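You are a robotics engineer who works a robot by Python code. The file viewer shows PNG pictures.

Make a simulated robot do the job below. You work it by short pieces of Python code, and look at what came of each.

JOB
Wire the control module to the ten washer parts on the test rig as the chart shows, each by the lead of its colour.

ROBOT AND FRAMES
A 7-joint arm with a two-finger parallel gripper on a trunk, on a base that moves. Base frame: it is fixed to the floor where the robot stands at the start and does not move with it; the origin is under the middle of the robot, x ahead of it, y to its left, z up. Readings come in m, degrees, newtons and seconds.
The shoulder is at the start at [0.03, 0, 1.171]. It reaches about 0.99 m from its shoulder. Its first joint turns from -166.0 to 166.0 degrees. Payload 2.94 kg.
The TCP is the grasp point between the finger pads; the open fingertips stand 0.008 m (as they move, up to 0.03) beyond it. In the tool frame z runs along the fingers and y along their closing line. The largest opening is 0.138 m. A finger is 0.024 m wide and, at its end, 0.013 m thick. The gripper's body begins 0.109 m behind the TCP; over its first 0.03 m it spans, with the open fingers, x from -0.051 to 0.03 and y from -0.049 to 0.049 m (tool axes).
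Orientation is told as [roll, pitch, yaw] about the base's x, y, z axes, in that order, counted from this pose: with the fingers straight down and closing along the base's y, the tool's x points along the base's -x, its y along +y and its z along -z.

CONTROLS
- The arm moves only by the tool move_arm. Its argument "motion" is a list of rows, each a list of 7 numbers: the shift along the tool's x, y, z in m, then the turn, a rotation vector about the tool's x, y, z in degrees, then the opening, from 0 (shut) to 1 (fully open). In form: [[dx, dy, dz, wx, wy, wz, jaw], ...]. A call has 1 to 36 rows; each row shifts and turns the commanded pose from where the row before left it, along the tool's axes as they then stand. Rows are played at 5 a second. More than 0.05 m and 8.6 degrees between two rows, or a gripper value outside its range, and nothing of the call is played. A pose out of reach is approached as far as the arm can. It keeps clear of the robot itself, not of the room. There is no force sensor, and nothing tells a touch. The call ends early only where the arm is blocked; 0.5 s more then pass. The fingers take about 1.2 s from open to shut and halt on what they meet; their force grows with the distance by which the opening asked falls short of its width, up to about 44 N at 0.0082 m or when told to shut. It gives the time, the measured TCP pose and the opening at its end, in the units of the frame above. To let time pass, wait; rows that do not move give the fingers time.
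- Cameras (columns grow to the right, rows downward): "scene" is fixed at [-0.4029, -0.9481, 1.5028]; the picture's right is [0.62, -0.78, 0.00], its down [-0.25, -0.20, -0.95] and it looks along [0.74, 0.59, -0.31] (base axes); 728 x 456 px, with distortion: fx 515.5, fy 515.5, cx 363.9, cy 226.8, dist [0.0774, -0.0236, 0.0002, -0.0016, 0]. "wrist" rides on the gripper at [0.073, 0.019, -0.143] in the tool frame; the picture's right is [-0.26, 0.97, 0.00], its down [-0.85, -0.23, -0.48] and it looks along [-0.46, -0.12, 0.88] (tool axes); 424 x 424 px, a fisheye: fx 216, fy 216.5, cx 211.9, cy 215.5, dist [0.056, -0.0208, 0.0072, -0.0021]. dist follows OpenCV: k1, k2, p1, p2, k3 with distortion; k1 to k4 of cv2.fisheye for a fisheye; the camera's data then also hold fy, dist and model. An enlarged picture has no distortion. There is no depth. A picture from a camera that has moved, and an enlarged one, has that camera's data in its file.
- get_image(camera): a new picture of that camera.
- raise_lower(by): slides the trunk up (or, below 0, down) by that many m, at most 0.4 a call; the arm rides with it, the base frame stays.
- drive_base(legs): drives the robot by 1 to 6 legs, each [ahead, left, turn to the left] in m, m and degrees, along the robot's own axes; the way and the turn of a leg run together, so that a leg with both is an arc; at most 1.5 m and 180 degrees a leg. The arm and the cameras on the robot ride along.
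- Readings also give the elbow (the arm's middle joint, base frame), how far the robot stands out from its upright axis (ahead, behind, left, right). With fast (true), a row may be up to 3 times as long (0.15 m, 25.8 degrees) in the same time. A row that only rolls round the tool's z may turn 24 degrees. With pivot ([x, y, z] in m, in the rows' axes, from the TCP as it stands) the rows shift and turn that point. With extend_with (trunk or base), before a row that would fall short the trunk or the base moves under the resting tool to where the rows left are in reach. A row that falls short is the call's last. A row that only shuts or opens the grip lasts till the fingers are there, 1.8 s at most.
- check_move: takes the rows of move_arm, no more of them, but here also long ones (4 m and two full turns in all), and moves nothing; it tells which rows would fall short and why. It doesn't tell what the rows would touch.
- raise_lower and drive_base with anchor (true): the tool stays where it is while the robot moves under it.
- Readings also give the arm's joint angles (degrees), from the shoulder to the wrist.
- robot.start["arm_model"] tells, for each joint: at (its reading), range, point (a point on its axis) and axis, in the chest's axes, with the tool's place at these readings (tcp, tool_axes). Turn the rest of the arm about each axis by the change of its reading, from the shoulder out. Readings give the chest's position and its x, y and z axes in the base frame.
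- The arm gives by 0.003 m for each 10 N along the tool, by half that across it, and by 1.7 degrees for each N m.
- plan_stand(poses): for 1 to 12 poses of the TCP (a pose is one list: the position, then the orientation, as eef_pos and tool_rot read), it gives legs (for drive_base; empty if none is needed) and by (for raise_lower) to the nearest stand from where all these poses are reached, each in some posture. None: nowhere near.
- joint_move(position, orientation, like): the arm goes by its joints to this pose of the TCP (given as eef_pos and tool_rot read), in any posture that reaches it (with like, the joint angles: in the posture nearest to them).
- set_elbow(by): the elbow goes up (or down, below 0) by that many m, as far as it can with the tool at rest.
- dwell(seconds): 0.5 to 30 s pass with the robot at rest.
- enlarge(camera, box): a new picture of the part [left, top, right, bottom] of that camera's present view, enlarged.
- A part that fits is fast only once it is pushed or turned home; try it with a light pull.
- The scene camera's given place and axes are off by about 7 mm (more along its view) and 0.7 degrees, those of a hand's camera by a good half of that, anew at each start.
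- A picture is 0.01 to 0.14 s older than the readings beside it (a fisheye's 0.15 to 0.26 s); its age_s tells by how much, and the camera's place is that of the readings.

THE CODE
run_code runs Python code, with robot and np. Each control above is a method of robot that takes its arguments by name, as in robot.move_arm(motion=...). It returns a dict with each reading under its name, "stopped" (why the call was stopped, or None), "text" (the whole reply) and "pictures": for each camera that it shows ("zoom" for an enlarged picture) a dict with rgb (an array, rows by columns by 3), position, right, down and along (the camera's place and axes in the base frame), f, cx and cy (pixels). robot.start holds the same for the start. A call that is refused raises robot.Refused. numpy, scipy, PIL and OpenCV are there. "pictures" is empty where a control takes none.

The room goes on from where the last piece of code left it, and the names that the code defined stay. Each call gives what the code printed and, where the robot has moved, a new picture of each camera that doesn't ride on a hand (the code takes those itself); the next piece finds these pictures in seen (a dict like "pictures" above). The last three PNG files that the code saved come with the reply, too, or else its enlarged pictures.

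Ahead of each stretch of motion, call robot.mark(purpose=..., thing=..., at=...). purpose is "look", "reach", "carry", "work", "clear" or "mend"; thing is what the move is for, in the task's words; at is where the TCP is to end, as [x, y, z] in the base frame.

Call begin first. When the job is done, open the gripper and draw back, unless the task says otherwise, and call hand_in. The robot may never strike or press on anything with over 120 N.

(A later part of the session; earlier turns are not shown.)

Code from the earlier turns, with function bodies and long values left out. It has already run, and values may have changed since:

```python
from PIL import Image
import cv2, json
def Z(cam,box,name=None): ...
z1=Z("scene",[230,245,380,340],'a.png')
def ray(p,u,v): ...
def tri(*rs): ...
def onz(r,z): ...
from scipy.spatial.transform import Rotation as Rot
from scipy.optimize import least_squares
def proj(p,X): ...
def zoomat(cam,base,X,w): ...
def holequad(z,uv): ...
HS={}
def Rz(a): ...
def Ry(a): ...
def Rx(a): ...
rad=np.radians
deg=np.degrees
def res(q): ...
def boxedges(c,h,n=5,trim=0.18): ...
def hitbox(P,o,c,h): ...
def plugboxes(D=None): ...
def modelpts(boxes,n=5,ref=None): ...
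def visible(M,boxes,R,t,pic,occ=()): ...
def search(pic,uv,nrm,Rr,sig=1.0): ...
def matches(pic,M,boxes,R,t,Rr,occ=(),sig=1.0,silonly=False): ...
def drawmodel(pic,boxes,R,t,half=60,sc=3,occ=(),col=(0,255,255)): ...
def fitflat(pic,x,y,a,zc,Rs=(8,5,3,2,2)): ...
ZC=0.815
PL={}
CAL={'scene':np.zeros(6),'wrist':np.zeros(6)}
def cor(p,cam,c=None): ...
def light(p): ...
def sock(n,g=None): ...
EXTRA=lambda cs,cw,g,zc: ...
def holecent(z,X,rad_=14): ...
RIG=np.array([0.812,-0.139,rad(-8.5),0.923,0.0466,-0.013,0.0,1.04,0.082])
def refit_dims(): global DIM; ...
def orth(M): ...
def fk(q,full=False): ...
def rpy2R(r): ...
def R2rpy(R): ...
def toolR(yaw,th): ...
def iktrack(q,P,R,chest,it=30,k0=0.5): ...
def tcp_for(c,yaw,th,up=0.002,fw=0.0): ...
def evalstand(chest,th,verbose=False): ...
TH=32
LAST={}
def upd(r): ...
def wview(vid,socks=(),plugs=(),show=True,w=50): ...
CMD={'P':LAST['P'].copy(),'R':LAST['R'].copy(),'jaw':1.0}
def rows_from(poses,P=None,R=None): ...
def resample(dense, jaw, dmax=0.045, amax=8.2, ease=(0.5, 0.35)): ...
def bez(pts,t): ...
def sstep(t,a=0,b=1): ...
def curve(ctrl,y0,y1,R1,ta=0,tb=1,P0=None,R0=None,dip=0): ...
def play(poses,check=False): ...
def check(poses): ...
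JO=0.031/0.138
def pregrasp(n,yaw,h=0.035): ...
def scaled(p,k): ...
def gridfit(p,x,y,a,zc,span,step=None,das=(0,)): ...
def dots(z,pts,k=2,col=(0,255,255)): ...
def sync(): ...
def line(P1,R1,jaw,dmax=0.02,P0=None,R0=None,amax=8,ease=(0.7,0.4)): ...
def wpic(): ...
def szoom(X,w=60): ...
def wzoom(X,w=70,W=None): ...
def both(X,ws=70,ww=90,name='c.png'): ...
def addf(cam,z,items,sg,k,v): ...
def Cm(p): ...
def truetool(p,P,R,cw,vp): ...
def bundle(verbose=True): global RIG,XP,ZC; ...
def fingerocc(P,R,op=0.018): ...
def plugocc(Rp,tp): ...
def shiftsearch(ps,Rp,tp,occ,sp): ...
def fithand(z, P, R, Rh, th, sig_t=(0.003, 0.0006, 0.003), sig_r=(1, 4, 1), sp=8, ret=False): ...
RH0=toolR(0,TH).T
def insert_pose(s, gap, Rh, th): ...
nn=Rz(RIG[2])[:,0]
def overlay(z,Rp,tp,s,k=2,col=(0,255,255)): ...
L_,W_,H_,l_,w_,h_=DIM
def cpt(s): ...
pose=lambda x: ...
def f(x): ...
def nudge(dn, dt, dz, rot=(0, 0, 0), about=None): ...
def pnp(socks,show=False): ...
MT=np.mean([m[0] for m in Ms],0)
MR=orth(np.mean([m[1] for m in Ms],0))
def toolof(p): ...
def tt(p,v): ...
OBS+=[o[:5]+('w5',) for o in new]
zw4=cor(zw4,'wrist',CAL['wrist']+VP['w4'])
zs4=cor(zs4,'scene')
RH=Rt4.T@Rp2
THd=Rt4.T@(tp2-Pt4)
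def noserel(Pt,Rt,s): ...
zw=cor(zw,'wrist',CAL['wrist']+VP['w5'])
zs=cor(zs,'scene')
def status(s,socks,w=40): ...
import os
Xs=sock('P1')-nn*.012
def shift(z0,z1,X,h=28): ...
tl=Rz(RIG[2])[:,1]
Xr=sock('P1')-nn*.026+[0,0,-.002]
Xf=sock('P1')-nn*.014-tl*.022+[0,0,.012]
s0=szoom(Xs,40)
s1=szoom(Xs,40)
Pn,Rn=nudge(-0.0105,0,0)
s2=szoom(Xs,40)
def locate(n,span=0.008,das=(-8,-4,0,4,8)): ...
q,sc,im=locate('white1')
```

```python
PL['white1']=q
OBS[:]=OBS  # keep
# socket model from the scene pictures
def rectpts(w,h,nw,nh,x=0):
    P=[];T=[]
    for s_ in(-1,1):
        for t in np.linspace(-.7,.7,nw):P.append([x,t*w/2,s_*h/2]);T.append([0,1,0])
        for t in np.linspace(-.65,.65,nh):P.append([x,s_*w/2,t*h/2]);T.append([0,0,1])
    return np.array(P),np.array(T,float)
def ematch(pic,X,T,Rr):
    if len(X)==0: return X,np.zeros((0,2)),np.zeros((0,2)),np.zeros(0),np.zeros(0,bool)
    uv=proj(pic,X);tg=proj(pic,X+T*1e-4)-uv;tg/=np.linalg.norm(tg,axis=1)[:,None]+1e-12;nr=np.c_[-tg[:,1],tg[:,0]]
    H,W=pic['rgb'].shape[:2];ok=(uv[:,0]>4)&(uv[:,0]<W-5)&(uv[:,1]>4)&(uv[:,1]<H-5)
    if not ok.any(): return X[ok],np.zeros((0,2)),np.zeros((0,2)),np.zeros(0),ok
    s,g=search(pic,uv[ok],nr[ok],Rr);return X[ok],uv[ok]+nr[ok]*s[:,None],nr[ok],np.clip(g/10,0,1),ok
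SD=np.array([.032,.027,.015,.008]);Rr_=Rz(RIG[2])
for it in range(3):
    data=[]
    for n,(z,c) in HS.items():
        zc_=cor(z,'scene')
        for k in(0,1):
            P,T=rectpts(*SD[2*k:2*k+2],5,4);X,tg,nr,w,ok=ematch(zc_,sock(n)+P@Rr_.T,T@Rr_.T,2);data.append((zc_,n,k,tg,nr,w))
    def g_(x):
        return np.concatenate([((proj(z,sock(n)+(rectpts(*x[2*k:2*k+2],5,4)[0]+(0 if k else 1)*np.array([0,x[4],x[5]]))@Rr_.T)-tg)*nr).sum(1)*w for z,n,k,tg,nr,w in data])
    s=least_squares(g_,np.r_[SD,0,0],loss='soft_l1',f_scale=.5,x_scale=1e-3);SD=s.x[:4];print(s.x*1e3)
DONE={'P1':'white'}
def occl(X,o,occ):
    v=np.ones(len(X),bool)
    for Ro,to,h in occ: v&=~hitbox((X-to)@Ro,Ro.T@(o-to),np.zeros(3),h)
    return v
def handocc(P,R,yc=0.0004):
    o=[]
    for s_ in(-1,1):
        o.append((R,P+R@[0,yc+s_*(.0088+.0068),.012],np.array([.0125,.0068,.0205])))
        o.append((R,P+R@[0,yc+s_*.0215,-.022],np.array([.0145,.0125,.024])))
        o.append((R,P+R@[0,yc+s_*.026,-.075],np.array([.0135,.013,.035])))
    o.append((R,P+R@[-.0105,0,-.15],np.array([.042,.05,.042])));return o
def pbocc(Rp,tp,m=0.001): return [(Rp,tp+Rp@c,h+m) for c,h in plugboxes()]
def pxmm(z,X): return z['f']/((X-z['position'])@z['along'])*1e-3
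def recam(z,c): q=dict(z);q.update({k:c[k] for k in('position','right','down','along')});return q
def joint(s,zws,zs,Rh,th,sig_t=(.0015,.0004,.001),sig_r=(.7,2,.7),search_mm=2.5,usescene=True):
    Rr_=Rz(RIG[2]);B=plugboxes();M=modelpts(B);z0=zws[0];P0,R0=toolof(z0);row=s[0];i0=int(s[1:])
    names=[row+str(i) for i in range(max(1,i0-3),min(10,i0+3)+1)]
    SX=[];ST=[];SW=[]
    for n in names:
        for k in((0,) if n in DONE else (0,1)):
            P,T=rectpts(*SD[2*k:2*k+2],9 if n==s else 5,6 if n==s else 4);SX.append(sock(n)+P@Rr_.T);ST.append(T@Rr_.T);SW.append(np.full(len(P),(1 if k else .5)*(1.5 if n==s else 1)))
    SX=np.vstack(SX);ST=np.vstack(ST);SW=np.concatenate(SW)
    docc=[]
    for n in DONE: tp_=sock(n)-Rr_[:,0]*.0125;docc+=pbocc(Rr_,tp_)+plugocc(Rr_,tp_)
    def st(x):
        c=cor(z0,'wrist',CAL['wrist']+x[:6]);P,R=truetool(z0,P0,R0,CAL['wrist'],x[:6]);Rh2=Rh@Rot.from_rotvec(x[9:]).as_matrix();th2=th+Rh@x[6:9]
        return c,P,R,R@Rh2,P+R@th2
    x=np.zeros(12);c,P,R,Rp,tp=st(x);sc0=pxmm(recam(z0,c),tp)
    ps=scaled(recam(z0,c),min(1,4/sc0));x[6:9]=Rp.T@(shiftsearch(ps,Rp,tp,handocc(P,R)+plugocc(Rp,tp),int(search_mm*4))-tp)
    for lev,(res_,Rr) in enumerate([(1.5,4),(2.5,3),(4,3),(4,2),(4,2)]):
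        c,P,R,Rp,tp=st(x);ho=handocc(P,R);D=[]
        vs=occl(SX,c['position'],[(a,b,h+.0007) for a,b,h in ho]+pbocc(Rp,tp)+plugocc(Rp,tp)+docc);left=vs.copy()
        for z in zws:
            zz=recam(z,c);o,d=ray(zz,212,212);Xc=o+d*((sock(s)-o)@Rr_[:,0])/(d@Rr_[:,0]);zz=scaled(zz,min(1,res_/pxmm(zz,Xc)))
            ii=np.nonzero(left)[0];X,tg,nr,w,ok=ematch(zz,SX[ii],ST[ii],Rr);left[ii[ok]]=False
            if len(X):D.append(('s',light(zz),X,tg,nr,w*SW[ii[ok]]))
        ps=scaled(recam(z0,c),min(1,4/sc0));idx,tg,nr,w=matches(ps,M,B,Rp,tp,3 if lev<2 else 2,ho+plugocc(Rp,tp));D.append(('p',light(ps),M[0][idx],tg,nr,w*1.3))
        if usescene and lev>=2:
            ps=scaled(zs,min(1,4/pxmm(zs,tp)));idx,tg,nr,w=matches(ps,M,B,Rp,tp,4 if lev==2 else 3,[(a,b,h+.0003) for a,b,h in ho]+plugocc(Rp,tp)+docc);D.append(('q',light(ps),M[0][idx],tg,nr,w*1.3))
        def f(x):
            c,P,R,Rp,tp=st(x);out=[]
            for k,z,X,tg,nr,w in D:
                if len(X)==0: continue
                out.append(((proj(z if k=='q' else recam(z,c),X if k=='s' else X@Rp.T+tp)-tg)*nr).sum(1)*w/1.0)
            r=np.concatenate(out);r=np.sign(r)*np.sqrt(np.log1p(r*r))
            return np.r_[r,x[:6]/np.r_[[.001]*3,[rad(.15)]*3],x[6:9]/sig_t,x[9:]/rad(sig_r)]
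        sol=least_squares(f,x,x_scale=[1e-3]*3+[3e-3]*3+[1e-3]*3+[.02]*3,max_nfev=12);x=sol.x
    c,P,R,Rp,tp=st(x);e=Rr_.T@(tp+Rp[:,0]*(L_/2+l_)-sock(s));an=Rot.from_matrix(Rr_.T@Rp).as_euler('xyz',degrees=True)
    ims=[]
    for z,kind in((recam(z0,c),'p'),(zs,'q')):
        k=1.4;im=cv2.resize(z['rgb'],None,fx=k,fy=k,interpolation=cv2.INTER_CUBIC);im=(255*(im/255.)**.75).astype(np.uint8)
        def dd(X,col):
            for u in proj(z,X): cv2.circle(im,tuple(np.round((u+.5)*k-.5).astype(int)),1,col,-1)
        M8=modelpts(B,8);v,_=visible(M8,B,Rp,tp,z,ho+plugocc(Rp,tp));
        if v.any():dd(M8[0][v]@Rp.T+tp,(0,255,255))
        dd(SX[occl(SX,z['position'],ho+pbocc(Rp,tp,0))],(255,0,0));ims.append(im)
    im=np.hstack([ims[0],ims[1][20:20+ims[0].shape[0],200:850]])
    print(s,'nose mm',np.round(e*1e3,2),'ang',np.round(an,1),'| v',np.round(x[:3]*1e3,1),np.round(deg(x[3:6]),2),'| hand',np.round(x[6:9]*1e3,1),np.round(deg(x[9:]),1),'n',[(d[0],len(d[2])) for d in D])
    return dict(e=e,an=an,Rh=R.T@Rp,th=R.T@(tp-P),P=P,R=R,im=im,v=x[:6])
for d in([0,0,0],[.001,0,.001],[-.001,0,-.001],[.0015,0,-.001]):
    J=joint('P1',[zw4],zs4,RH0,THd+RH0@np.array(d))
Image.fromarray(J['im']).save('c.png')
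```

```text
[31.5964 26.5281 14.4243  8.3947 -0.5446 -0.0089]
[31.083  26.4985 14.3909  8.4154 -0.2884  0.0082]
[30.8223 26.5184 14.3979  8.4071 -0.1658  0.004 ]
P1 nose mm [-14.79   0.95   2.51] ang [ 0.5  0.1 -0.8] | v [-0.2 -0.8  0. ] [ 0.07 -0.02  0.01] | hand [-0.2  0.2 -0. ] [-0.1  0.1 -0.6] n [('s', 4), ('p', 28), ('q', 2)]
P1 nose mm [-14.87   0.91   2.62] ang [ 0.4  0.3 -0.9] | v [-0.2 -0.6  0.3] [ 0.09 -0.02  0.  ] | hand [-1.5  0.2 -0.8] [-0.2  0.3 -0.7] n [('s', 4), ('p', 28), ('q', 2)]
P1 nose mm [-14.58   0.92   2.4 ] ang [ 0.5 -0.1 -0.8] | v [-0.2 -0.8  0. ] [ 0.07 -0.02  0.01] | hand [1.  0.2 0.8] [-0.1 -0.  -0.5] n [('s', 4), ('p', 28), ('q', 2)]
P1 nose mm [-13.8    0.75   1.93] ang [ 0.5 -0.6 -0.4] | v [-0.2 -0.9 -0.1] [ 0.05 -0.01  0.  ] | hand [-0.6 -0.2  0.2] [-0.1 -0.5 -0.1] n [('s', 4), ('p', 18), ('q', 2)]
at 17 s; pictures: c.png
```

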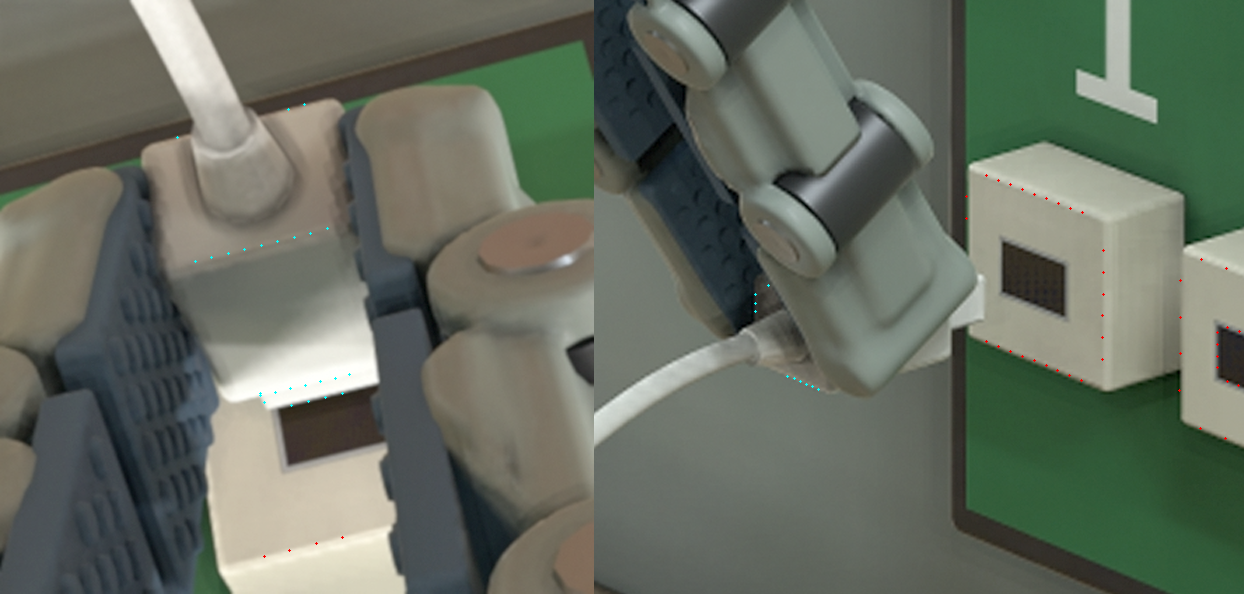

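```python
def handocc(P,R,yc=0.0005):
    o=[]
    for s_ in(-1,1):
        o.append((R,P+R@[0,yc+s_*(.0094+.005),.0095],np.array([.011,.005,.0195])))
        o.append((R,P+R@[0,yc+s_*.021,-.007],np.array([.014,.0078,.008])))
        o.append((R,P+R@[0,yc+s_*.020,-.028],np.array([.0125,.008,.017])))
        o.append((R,P+R@[0,yc+s_*.026,-.075],np.array([.0135,.011,.035])))
    o.append((R,P+R@[-.0105,0,-.15],np.array([.042,.05,.042])));return o
SD[0]=.0305
DONE={}
for d in([0,0,0],[.001,0,.001],[-.001,0,-.001],[.0015,0,-.001],[-.002,0,.001]):
    J=joint('P1',[zw4],zs4,RH0,THd+RH0@np.array(d))
Image.fromarray(J['im']).save('c.png')
J2=joint('P1',[zw],zs,RH0,THd);Image.fromarray(J2['im']).save('b.png');print(RH0.T@J['th']*1e3,RH0.T@J2['th']*1e3)
DONE={'P1':'white'}
```

```text
P1 nose mm [-14.54   0.63   2.47] ang [ 0.7  0.3 -1. ] | v [-0.4 -0.7  0.4] [ 0.03 -0.03  0.01] | hand [-0.3  0.3  0. ] [ 0.1  0.4 -0.7] n [('s', 18), ('p', 33), ('q', 17)]
P1 nose mm [-14.55   0.55   2.49] ang [ 0.7  0.3 -1.1] | v [-0.4 -0.7  0.4] [ 0.03 -0.03  0.01] | hand [-1.4  0.3 -0.9] [ 0.1  0.4 -0.8] n [('s', 18), ('p', 33), ('q', 17)]
P1 nose mm [-14.52   0.7    2.44] ang [ 0.6  0.3 -0.8] | v [-0.4 -0.6  0.3] [ 0.03 -0.03  0.01] | hand [0.8 0.3 0.9] [ 0.   0.4 -0.6] n [('s', 18), ('p', 33), ('q', 17)]
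P1 nose mm [-13.97   0.77   2.14] ang [ 0.9 -0.5 -0.6] | v [-0.5 -0.9 -0.4] [-0.02 -0.01  0.03] | hand [-0.6  0.2  0.1] [ 0.3 -0.4 -0.3] n [('s', 18), ('p', 33), ('q', 21)]
P1 nose mm [-14.94   0.64   2.8 ] ang [ 0.5  0.5 -1.1] | v [-0.4 -0.6  0.8] [ 0.04 -0.03  0.01] | hand [ 0.9  0.4 -0.4] [-0.1  0.5 -0.9] n [('s', 18), ('p', 33), ('q', 15)]
P1 nose mm [-2.18  1.04  2.11] ang [ 0.3 -1.3 -0.3] | v [ 0.1 -1.  -0.5] [0.07 0.01 0.  ] | hand [-0.   0.4  1.1] [-0.1 -1.6 -0.6] n [('s', 7), ('p', 31), ('q', 15)]
[ 15.7375   0.8813 -26.0288] [ 16.8369   0.8438 -25.5532]
at 17 s; pictures: c.png, b.png
```

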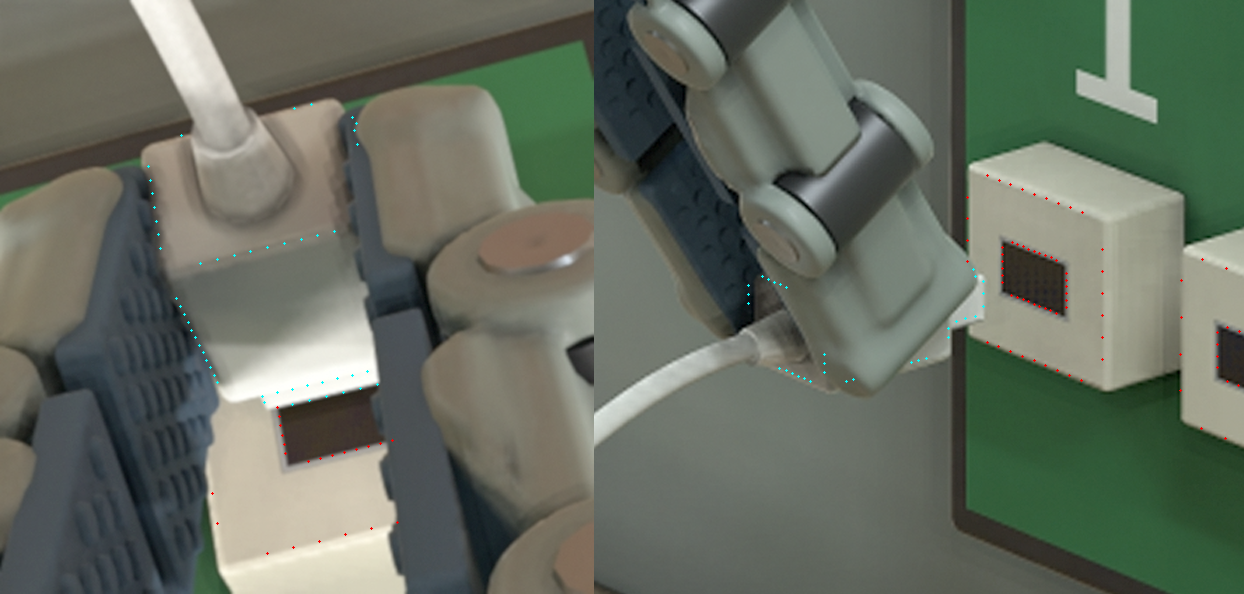

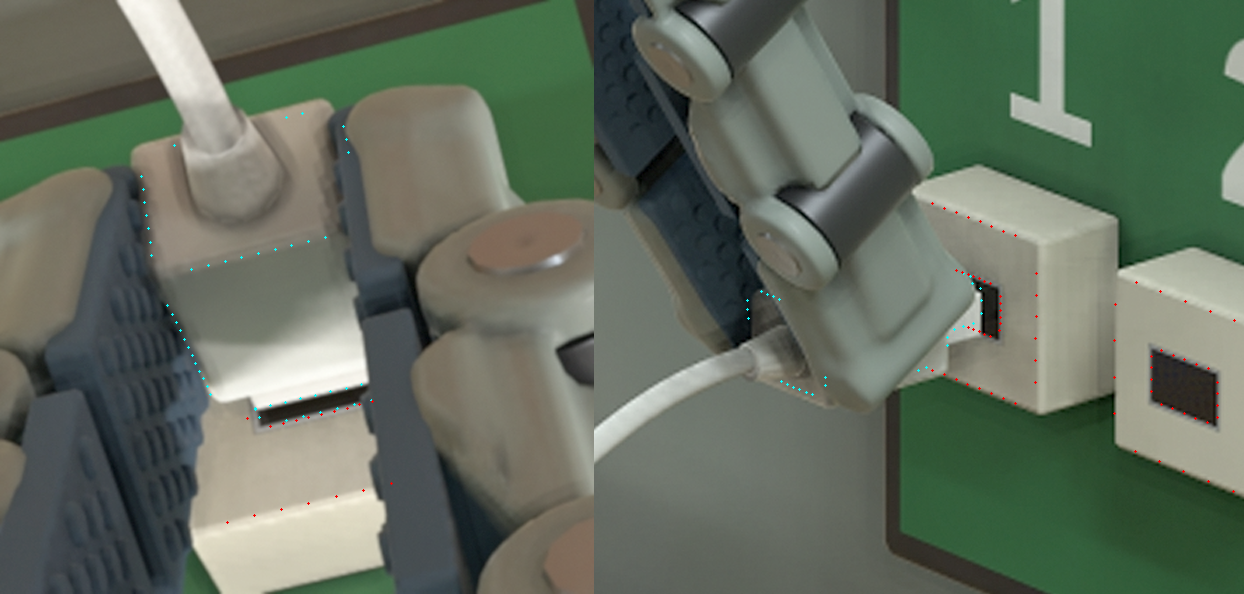

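```python
HOLD=np.array([.0175,.0005,-.0265])   # plug centre from the TCP, in plug axes
nn=Rz(RIG[2])[:,0];tl=Rz(RIG[2])[:,1];UZ=np.array([0,0,1.])
def ntz(X): return Rz(-RIG[2])@(np.array(X)-np.r_[RIG[:2],0])
def xyz(n,t,z): return np.r_[RIG[:2],0]+Rz(RIG[2])@[n,t,z]
def grasp_pose(q,yaw,zc=None): return np.r_[q[:2],ZC if zc is None else zc]-Rz(yaw)@HOLD,toolR(yaw,TH)
def clear(path):
    m={}
    for k,(o,r) in {'wrist':([0,0,-.272],.06),'body':([-.01,0,-.145],.065),'cam':([.082,.02,-.155],.028),'tip':([0,0,.02],.025)}.items():
        X=np.array([ntz(P+R@o) for P,R,_ in path]);m[k]=(round(X[:,0].max()+r,3),round(X[:,2].min()-r,3))
    print('max n, min z',m)
def near(a,ref): return a+2*np.pi*np.round((ref-a)/(2*np.pi))
ST={'yaw':RIG[2]}
def goto_plug(n,yaw,ctrl=None,ta=.15,tb=.92,h=0.03,release=True,dry=False,dip=0):
    Pg,Rg=grasp_pose(PL[n],yaw);P1=Pg+UZ*h-Rz(yaw)[:,0]*h*.25;P0=CMD['P'];R0=CMD['R']
    Pa=P0-R0[:,2]*0.022 if release else P0
    if ctrl is None: ctrl=[Pa-R0[:,2]*.04-nn*.09,np.r_[P1[:2],max(P1[2]+.10,P0[2]-.02)]]
    dense=curve(list(ctrl)+[P1],ST['yaw'],yaw,Rg,ta,tb,P0=Pa,dip=dip)
    path=([(P0,R0,JO),(P0-R0[:,2]*.008,R0,JO),(Pa,R0,JO)] if release else [])+resample(dense,JO,0.035,8.2,ease=(.7,.35))
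    print(len(path),'rows');clear(path);r=check(path)
    if dry or 'every row is in reach' not in r['text']: return path
    if release:
        robot.mark(purpose="clear",thing=ST.get('thing','plug'),at=Pa.tolist());play(path[:3]);path=path[3:]
    robot.mark(purpose="reach",thing=n[:-1]+" lead's plug",at=Pg.tolist());play(path);ST['yaw']=yaw;ST['plug']=n
def fuse():
    W=robot.get_image(camera='wrist')['pictures']['wrist'];Pp,Rp=toolof(W)
    P=(CMD['P']+LAST['P']+Pp)/3;R=orth(CMD['R']+LAST['R']+Rp);print('fuse: cmd',np.round((CMD['P']-P)*1e3,1),'read',np.round((LAST['P']-P)*1e3,1),'pic',np.round((Pp-P)*1e3,1))
    CMD['P'],CMD['R']=P,R;return W
def camat(z,P,R):
    C=R@MR;q=dict(z);q['_nom']={'position':P+R@MT,'right':C[:,0],'down':C[:,1],'along':C[:,2]};return cor(q,'wrist')
def look_plug(n,span=0.005):
    W=camat(fuse(),CMD['P'],CMD['R']);X=np.r_[PL[n][:2],ZC];z=camat(zoomat('wrist',W,X,80),CMD['P'],CMD['R'])
    q,sc=gridfit(z,*PL[n],ZC,span,das=(-3,0,3));print(n,'wrist - scene mm',np.round(Rz(-q[2])[:2,:2]@(q[:2]-PL[n][:2])*1e3,1),'deg',round(deg(q[2]-PL[n][2]),1),'score',round(sc,2))
    im=cv2.resize(drawmodel(z,plugboxes(),Rz(q[2]),np.r_[q[:2],ZC],150,2),(560,560));Image.fromarray(np.hstack([im,cv2.resize(W['rgb'],(560,560))])).save('c.png');ST['q']=q;return q,sc
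CMD['P']=CMD['P']+[.0014,-.0004,.0024];CMD['R']=Rot.from_rotvec(rad([.3,0,-.3])).as_matrix()@CMD['R']
ST['thing']="white lead's plug in port 1"
goto_plug('white1',PL['white1'][2]);look_plug('white1')
Image.fromarray(szoom(sock('P1')-nn*.02,70)['rgb']).save('b.png')
```

```text
23 rows
max n, min z {'wrist': (np.float64(-0.058), np.float64(1.033)), 'body': (np.float64(-0.034), np.float64(0.926)), 'cam': (np.float64(-0.07), np.float64(0.923)), 'tip': (np.float64(0.006), np.float64(0.821))}
check: every row is in reach
t 18.0 pos [0.8082, 0.0836, 0.9494] rot [0.8, -32.7, -9.0] open 0.0306 q [-12.8, 39.3, 3.2, 89.1, -34.9, 24.7, 52.0] chest [0.1021, -0.0397, 1.1114]  
  rows 3 err mm [ 0.1 -0.4  0.4] deg [-0.2 -0.2 -0. ]
t 22.5 pos [0.6131, -0.0719, 0.8619] rot [-0.2, -32.1, -138.6] open 0.0306 q [-20.3, 55.5, -23.3, 78.3, -0.5, 74.5, 141.0] chest [0.1003, -0.0409, 1.1108]  
  rows 20 err mm [ 0.2  0.6 -0.7] deg [ 0.1  0.2 -0.3]
fuse: cmd [0.1 0.3 0.6] read [ 0.3  0.9 -0.2] pic [-0.5 -1.2 -0.4]
white1 wrist - scene mm [-1.8  1. ] deg -0.4 score 0.66
at 22 s; pictures: scene, c.png, b.png
```

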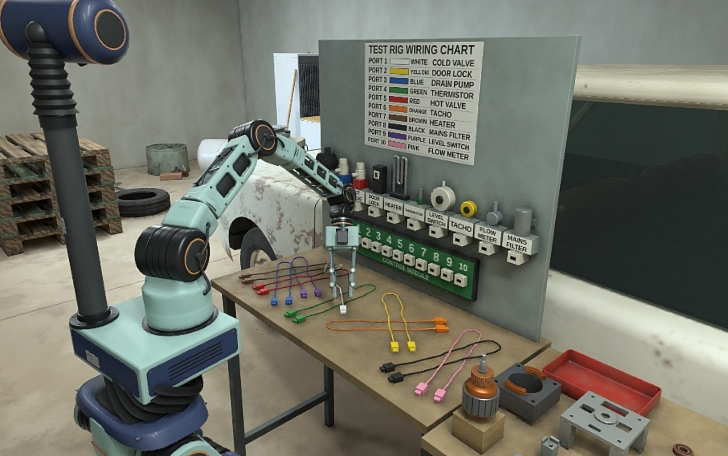

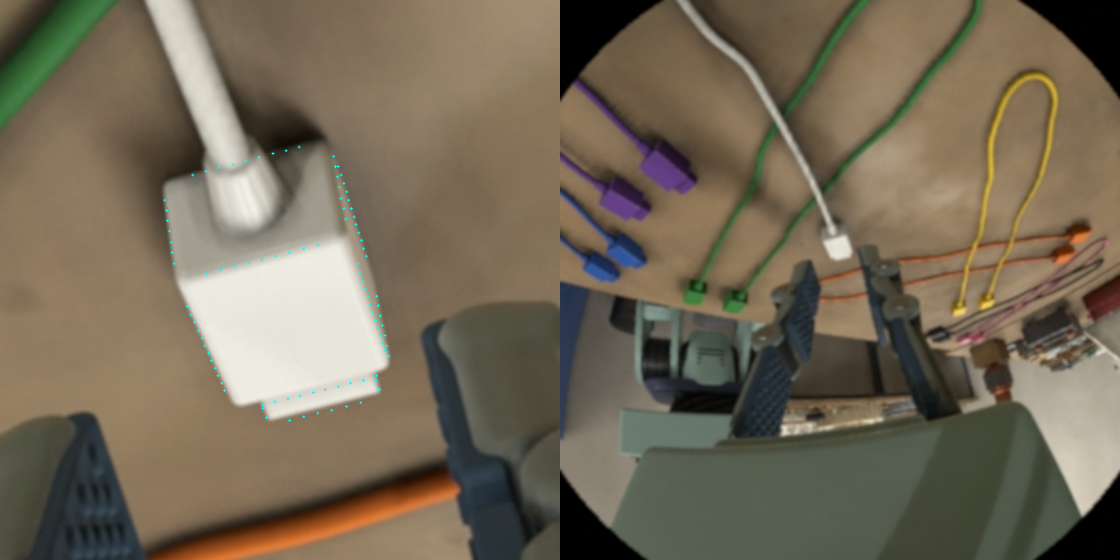

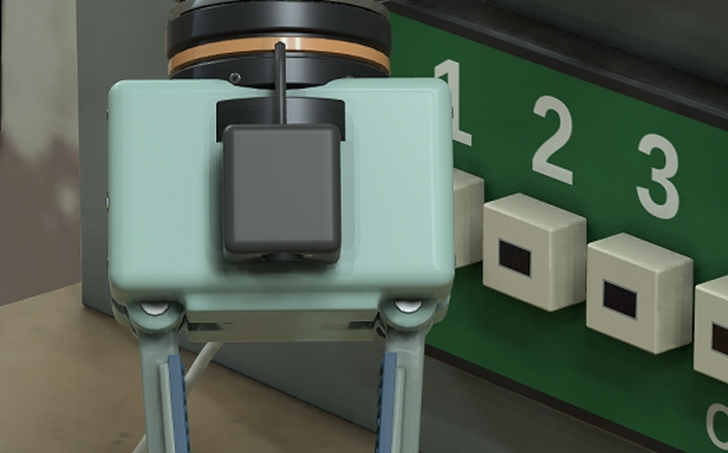

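```python
def grasp(dz=0.0):
    n=ST['plug'];q=ST['q'];yaw=near(q[2],ST['yaw']);fw=Rz(yaw)[:,0];d=fw[:2]@(q[:2]-PL[n][:2]);d=np.clip(d,-.003,.003)
    Pg,Rg=grasp_pose(q,yaw);Pg=Pg-fw*d*.3+UZ*(d*.3*.72+dz)
    path=line(Pg,Rg,JO,0.014,ease=(.9,.45));play(path+[(Pg,Rg,0.0)]);ST['yaw']=yaw
    return inhand()
def inhand(sig_t=(.002,.0005,.0006),sp=3):
    global RH,THd
    P,R=CMD['P'],CMD['R'];W=camat(robot.get_image(camera='wrist')['pictures']['wrist'],P,R);th=RH0@HOLD;z=camat(zoomat('wrist',W,P+R@th,50),P,R)
    B=plugboxes();M=modelpts(B);Rp0=R@RH0;tp0=P+R@th;ps=scaled(z,min(1,4/pxmm(z,tp0)));ho=handocc(P,R);x=np.zeros(6)
    x[:3]=Rp0.T@(shiftsearch(ps,Rp0,tp0,ho+plugocc(Rp0,tp0),int(sp*4))-tp0);pose=lambda x:(Rp0@Rot.from_rotvec(x[3:]).as_matrix(),tp0+Rp0@x[:3])
    for Rr in(3,3,2,2):
        Rp,tp=pose(x);idx,tg,nr,w=matches(ps,M,B,Rp,tp,Rr,ho+plugocc(Rp,tp))
        def f(x):
            Rp,tp=pose(x);r=((proj(ps,M[0][idx]@Rp.T+tp)-tg)*nr).sum(1)*w*1.3;return np.r_[np.sign(r)*np.sqrt(np.log1p(r*r)),x[:3]/sig_t,x[3:]/rad([.7,1.5,.7])]
        x=least_squares(f,x,x_scale=[1e-3]*3+[.02]*3).x
    Rp,tp=pose(x);RH=R.T@Rp;THd=R.T@(tp-P);print('in hand',np.round(RH0.T@THd*1e3,1),np.round(deg(x[3:]),1))
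    zb_=dict(z);zb_['rgb']=(255*(z['rgb']/255.)**.75).astype(np.uint8)
    im=cv2.resize(drawmodel(zb_,B,Rp,tp,180,2,ho+plugocc(Rp,tp)),(453,453));Image.fromarray(np.hstack([im,szoom(tp,50)['rgb']])).save('b.png')
    assert 0.0155<LAST['opening']<0.020
grasp()
```

```text
t 24.2 pos [0.6102, -0.0773, 0.8316] rot [0.4, -32.2, -138.7] open 0.0184 q [-20.1, 58.1, -23.2, 79.1, -0.1, 70.8, 141.6] chest [0.1004, -0.0409, 1.1108]  
  rows 4 err mm [ 1.3  0.1 -0.6] deg [-0.4 -0.1  0.3]
in hand [ 18.5   0.4 -26. ] [ 0.1  0.4 -0.3]
at 24 s; pictures: scene, b.png
```

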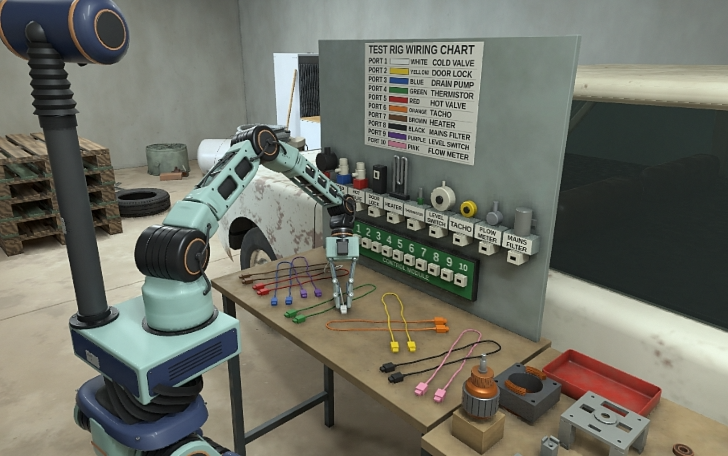

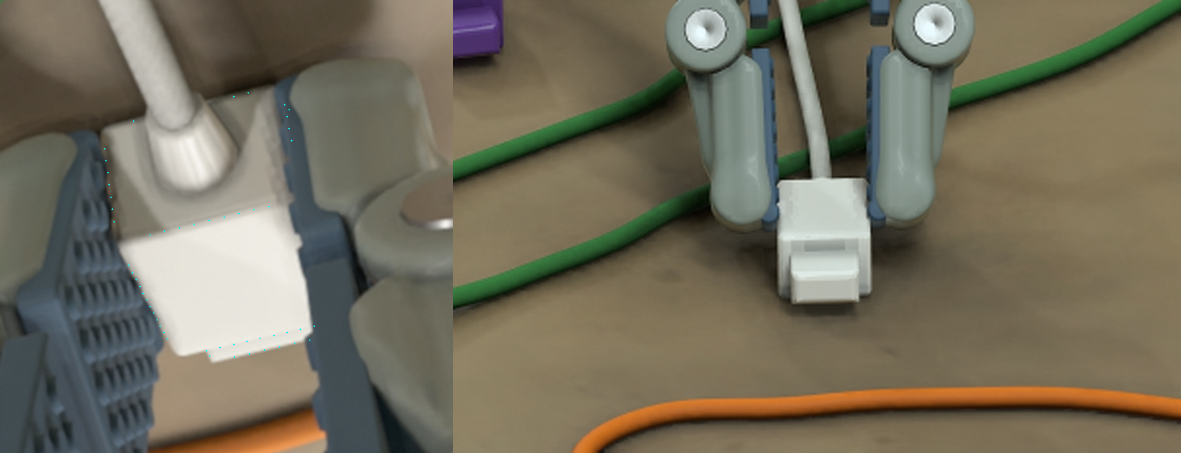

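```python
NAME={'U1':'drain pump','U2':'cold valve','U3':'hot valve','U4':'door lock','U5':'heater','U6':'thermistor','U7':'level switch','U8':'tacho','U9':'flow meter','U10':'mains filter'}
NAME.update({'P%d'%i:'port %d'%i for i in range(1,11)})
def carry(s,ctrl=None,ta=.1,tb=.88,gap=0.012,dry=False,lift=.13,dip=0):
    Pi,Ri=insert_pose(s,gap,RH,THd);P0=CMD['P'];y1=near(RIG[2],ST['yaw']+(0 if abs(ST['yaw']-RIG[2])<np.pi else -np.sign(ST['yaw']-RIG[2])*1.5))
    if ctrl is None: ctrl=[P0+UZ*lift,Pi-nn*.13+UZ*.03,Pi-nn*.05]
    dense=curve(list(ctrl)+[Pi],ST['yaw'],y1,Ri,ta,tb,dip=dip);path=resample(dense,0.0,0.03,8.2,ease=(.45,.35));print(len(path),'rows',round(deg(ST['yaw'])),'->',round(deg(y1)));clear(path);r=check(path)
    if dry or 'every row is in reach' not in r['text']: return path
    ST['thing']=ST['plug'][:-1]+" lead's plug in "+NAME[s];ST['s']=s
    robot.mark(purpose="carry",thing=ST['plug'][:-1]+" lead's plug to "+NAME[s],at=Pi.tolist());play(path);ST['yaw']=RIG[2]
    return align()
def align(**kw):
    s=ST['s'];W=wpic();P,R=toolof(W);tp=P+R@THd;zws=[zoomat('wrist',W,tp+nn*.012,55)]
    for sg in(-1,1):
        i=int(s[1:])-sg
        if 1<=i<=10: zws.append(zoomat('wrist',W,sock(s)+tl*sg*.085,110))
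    zs=szoom(tp+nn*.008,40);ST['pics']=(zws,zs)
    J=joint(s,zws,zs,RH,THd,**{**dict(sig_t=(.001,.0003,.0007),sig_r=(.5,1.2,.5),search_mm=0.6),**kw});ST['J']=J;Image.fromarray(J['im']).save('c.png')
    print('  true-cmd',np.round(Rz(-RIG[2])@(J['P']-CMD['P'])*1e3,1),'in hand',np.round(RH0.T@J['th']*1e3,1));return J
J=carry('U2')
Image.fromarray(cv2.resize(robot.get_image(camera='wrist')['pictures']['wrist']['rgb'],(700,700))).save('b.png')
```

```text
21 rows -139 -> -9
max n, min z {'wrist': (np.float64(-0.06), np.float64(1.016)), 'body': (np.float64(-0.066), np.float64(0.908)), 'cam': (np.float64(-0.072), np.float64(0.905)), 'tip': (np.float64(-0.026), np.float64(0.803))}
check: every row is in reach
t 29.0 pos [0.7996, 0.1648, 1.0504] rot [-0.4, -32.7, -8.8] open 0.0184 q [-22.9, 35.3, 1.1, 77.7, -27.1, 42.0, 48.9] chest [0.1004, -0.041, 1.1108]  
  rows 21 err mm [-1.8  1.2  0.4] deg [-0.2 -0.2 -0. ]
U2 nose mm [-15.05   0.54   0.75] ang [ 0.1 -0.5 -0.2] | v [-1.3 -0.  -1.4] [ 0.03  0.07 -0.03] | hand [ 0.   0.4 -0.4] [ 0.2 -0.3 -0.2] n [('s', 21), ('s', 58), ('s', 36), ('p', 31), ('q', 20)]
  true-cmd [-3.2  0.3  0.9] in hand [ 18.5   0.8 -26.4]
at 29 s; pictures: scene, c.png, b.png
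```

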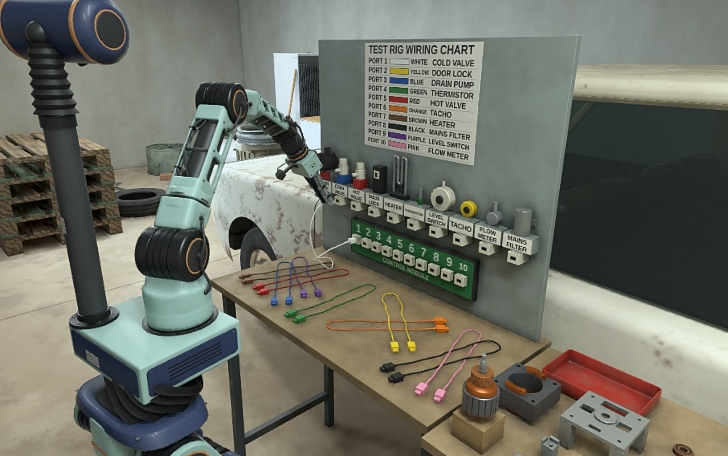

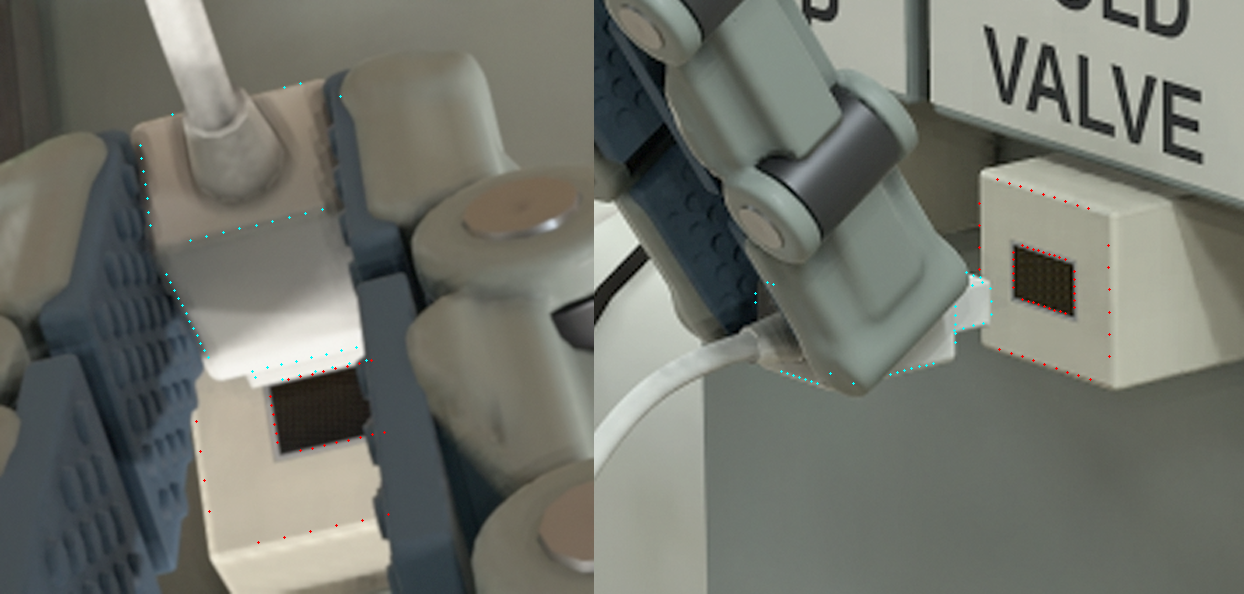

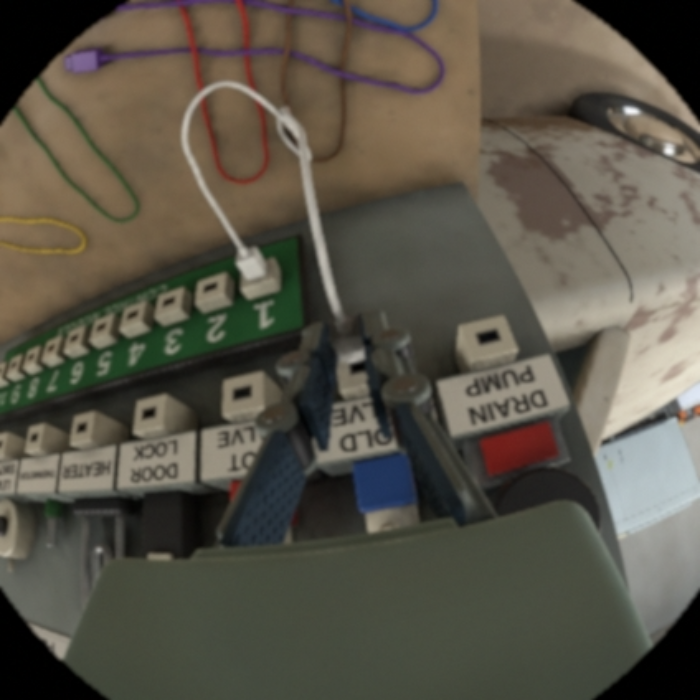

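```python
def track(expect):
    # finger travel since the aligned picture, from the scene camera (n, z in mm)
    J=ST['J'];z0=ST['pics'][1];X=J['P']+J['R']@[.006,-.022,-.006];z1=szoom(J['P']+J['R']@J['th']+nn*.012,40)
    u,v=np.round(proj(z0,X)[0]).astype(int);h=int(7*pxmm(z0,X));m=int(12*pxmm(z0,X));g0=z0['rgb'].astype(np.float32).mean(2);g1=z1['rgb'].astype(np.float32).mean(2)
    T=g0[max(v-h,0):v+h,u-h:u+h];v0=max(v-h,0);S=cv2.matchTemplate(g1,T,cv2.TM_CCOEFF_NORMED)
    c=proj(z1,X+nn*expect)[0]-[h,v-v0];jj,ii=np.mgrid[:S.shape[0],:S.shape[1]];S2=np.where((np.abs(ii-c[0])<m)&(np.abs(jj-c[1])<m*.6),S,-1);j,i=np.unravel_index(S2.argmax(),S.shape)
    sub=lambda a,b,c:0.5*(a-c)/(a-2*b+c);uv=np.array([i+sub(*S[j,i-1:i+2])+h,j+(sub(*S[j-1:j+2,i]) if j>0 else 0)+v-v0])+(proj(z0,X)[0]-[u,v])
    Y=X-tl*J['e'][1]
    d=least_squares(lambda d:proj(z1,Y+nn*d[0]+UZ*d[1])[0]-uv,[expect,0.],x_scale=1e-3).x
    dep,zz=J['e'][0]+d[0],J['e'][2]+d[1];print('  depth %.1f mm, height %.1f mm (match %.2f), commanded %.1f'%(dep*1e3,zz*1e3,S2.max(),ST['cd']*1e3));ST['zs']=z1;return dep
def enter(depth=0.005):
    global RH,THd
    J=ST['J'];RH,THd=J['Rh'],J['th'];e=J['e'];an=np.clip(J['an'],-2,2)
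    robot.mark(purpose="work",thing=ST['thing'].replace(' in ',' into '),at=(J['P']+nn*(0.0083-e[0])).tolist())
    Pa,Rn=nudge(0,-e[1],-e[2],-an*np.array([.7,.5,.8]));g=-e[0]
    ds=[g*.3,g*.62,g-.0022,g+.0012,g+depth];play([(Pa+nn*d,Rn,0.0) for d in ds]);ST['cd']=depth
    return track(g+depth)
def pushto(d,step=0.004):
    play(line(CMD['P']+nn*(d-ST['cd']),CMD['R'],0.0,step,ease=(1,.7)));ST['cd']=d
    return track(-ST['J']['e'][0]+.0083)
def snap(name='c.png'):
    X=sock(ST['s'])-nn*.012;a=wzoom(X,55)['rgb'];b=ST['zs']['rgb'][:,100:650];Image.fromarray((255*(np.hstack([cv2.resize(a,(453,453)),b])/255.)**.75).astype(np.uint8)).save(name)
d=enter();snap('b.png')
if d>0.003:
    d1=pushto(0.015);snap()
```

```text
t 30.3 pos [0.8187, 0.1619, 1.0503] rot [-0.2, -32.0, -8.4] open 0.0184 q [-20.9, 38.1, 2.3, 72.7, -25.6, 43.8, 45.5] chest [0.0999, -0.0409, 1.1108]  
  rows 5 err mm [-2.5  2.2  0.8] deg [0.  0.2 0.3]
  depth 2.7 mm, height 0.4 mm (match 0.99), commanded 5.0
at 30 s; pictures: scene, b.png
```

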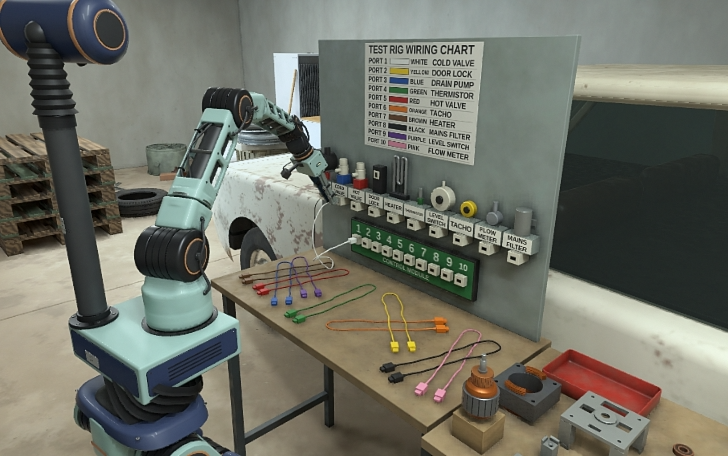

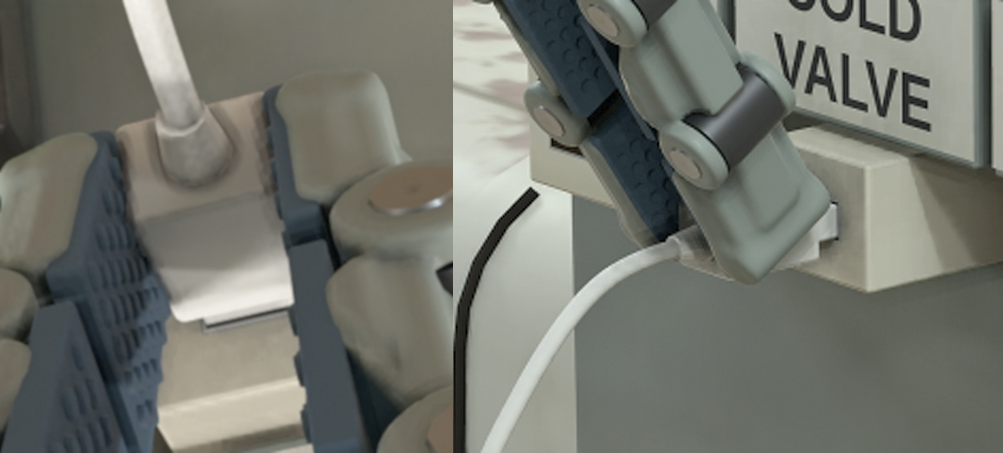

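```python
d1=pushto(0.015);snap()
```

```text
t 31.0 pos [0.8241, 0.1613, 1.0502] rot [-0.4, -31.7, -8.5] open 0.0184 q [-20.4, 39.6, 2.7, 70.0, -25.0, 45.4, 44.3] chest [0.1011, -0.0408, 1.111]  
  rows 3 err mm [-7.   3.2  0.7] deg [-0.1  0.5  0.1]
  depth 8.6 mm, height 0.9 mm (match 0.98), commanded 15.0
at 31 s; pictures: scene, c.png
```

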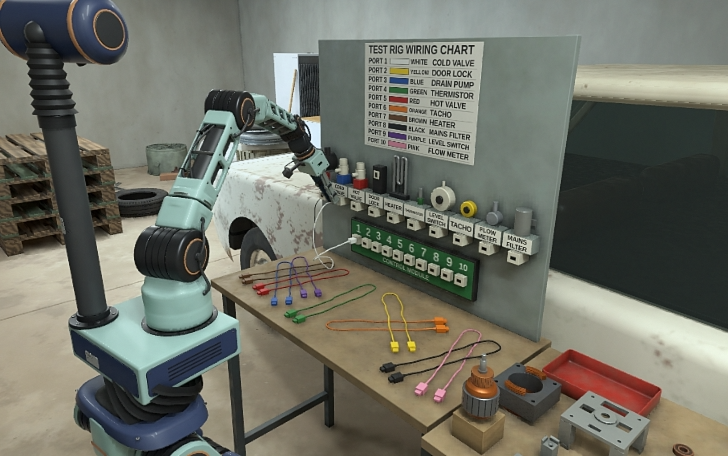

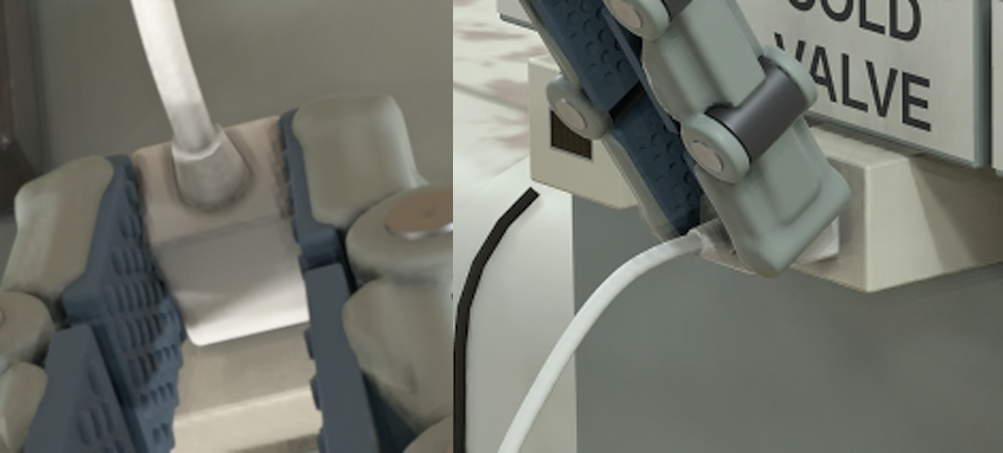

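```python
def pull():
    d=pushto(0.006,0.006)
    if d>0.0072: DONE[ST['s']]=ST['plug'][:-1];print('  holds')
    else: print('  NOT HOLDING')
    return d
pull()
z1c=cor(z1,'scene')
def plen(z,pts): X=np.array([onz(ray(z,*p),ZC-.004) for p in pts]);return np.linalg.norm(np.diff(X,axis=0),axis=1).sum()
print('green',plen(z1c,[(331,312),(420,285),(500,255),(560,225),(620,200),(665,189),(692,193),(701,205),(685,220),(630,243),(560,273),(480,303),(420,325),(372,340)]))
print('brown',plen(z1c,[(112,139),(200,125),(300,107),(400,95),(470,87),(498,90),(507,100),(485,110),(400,120),(330,137),(230,155),(128,166)]))
ims=[]
for n in('red1','red2','brown1','brown2'):
    q,sc,im=locate(n,0.005,(-3,0,3));ims.append(im)
Image.fromarray(np.hstack(ims)).save('b.png')
Image.fromarray(Z('scene',[225,180,400,330])['rgb']).save('c.png')
```

```text
t 31.7 pos [0.8249, 0.1601, 1.0492] rot [0.0, -32.7, -8.6] open 0.0184 q [-20.9, 38.5, 2.1, 72.2, -25.7, 43.3, 45.6] chest [0.1032, -0.0399, 1.1102]  
  rows 2 err mm [ 2.7  0.6 -0.3] deg [ 0.1 -0.5  0.2]
  depth 9.3 mm, height -0.0 mm (match 0.99), commanded 6.0
  holds
green 0.5734482120973122
brown 0.5785574732286566
red1 moved mm [0.4 0.5] deg -1.5 score 0.64
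red2 moved mm [-0.  -0.2] deg -0.4 score 0.71
brown1 moved mm [0.7 1.2] deg 1.0 score 0.52
brown2 moved mm [-0.5 -0.4] deg -1.1 score 0.57
at 32 s; pictures: scene, b.png, c.png
```

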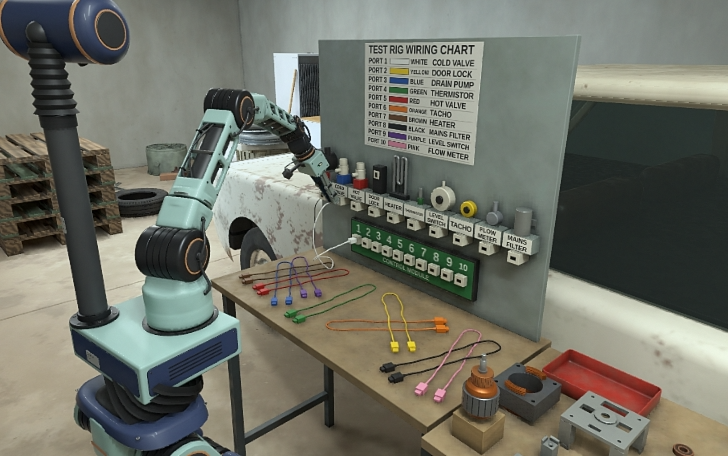

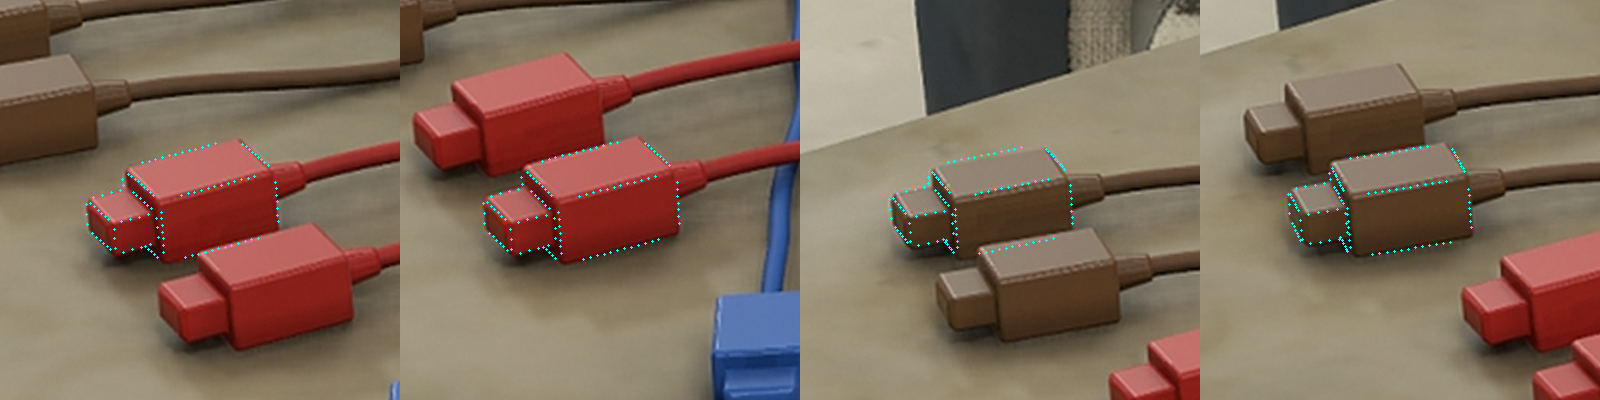

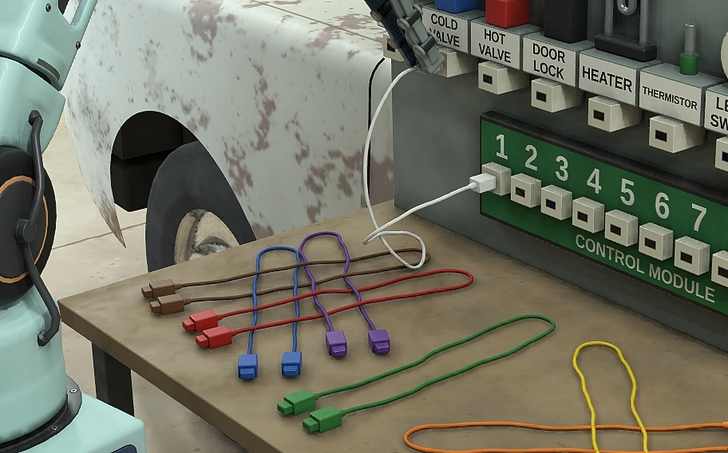

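```python
CMD['P']=CMD['P']+Rz(RIG[2])@[-.0025,.0005,.0006]
goto_plug('red2',PL['red2'][2],ta=.06,tb=.93);look_plug('red2')
```

```text
27 rows
max n, min z {'wrist': (np.float64(-0.102), np.float64(1.033)), 'body': (np.float64(-0.046), np.float64(0.926)), 'cam': (np.float64(-0.129), np.float64(0.923)), 'tip': (np.float64(-0.007), np.float64(0.821))}
check: every row is in reach
t 33.0 pos [0.8088, 0.163, 1.0674] rot [-0.4, -32.3, -8.2] open 0.0305 q [-21.6, 35.9, 2.2, 73.4, -25.5, 45.4, 45.5] chest [0.1019, -0.04, 1.1115]  
  rows 3 err mm [ 0.6  0.7 -1.3] deg [-0.2 -0.1  0.4]
t 38.3 pos [0.5533, 0.1611, 0.8619] rot [-0.1, -31.8, 162.5] open 0.0305 q [16.8, 67.2, 56.7, 81.6, -29.3, 78.4, -122.0] chest [0.1018, -0.0401, 1.1115]  
  rows 24 err mm [ 0.1 -1.2 -0.7] deg [ 0.  -0.2  0.1]
fuse: cmd [-0.4  1.1  0.6] read [-0.3 -0.1 -0.1] pic [ 0.7 -1.  -0.5]
red2 wrist - scene mm [-1.9  0.7] deg -2.1 score 0.63
at 38 s; pictures: scene, c.png
```

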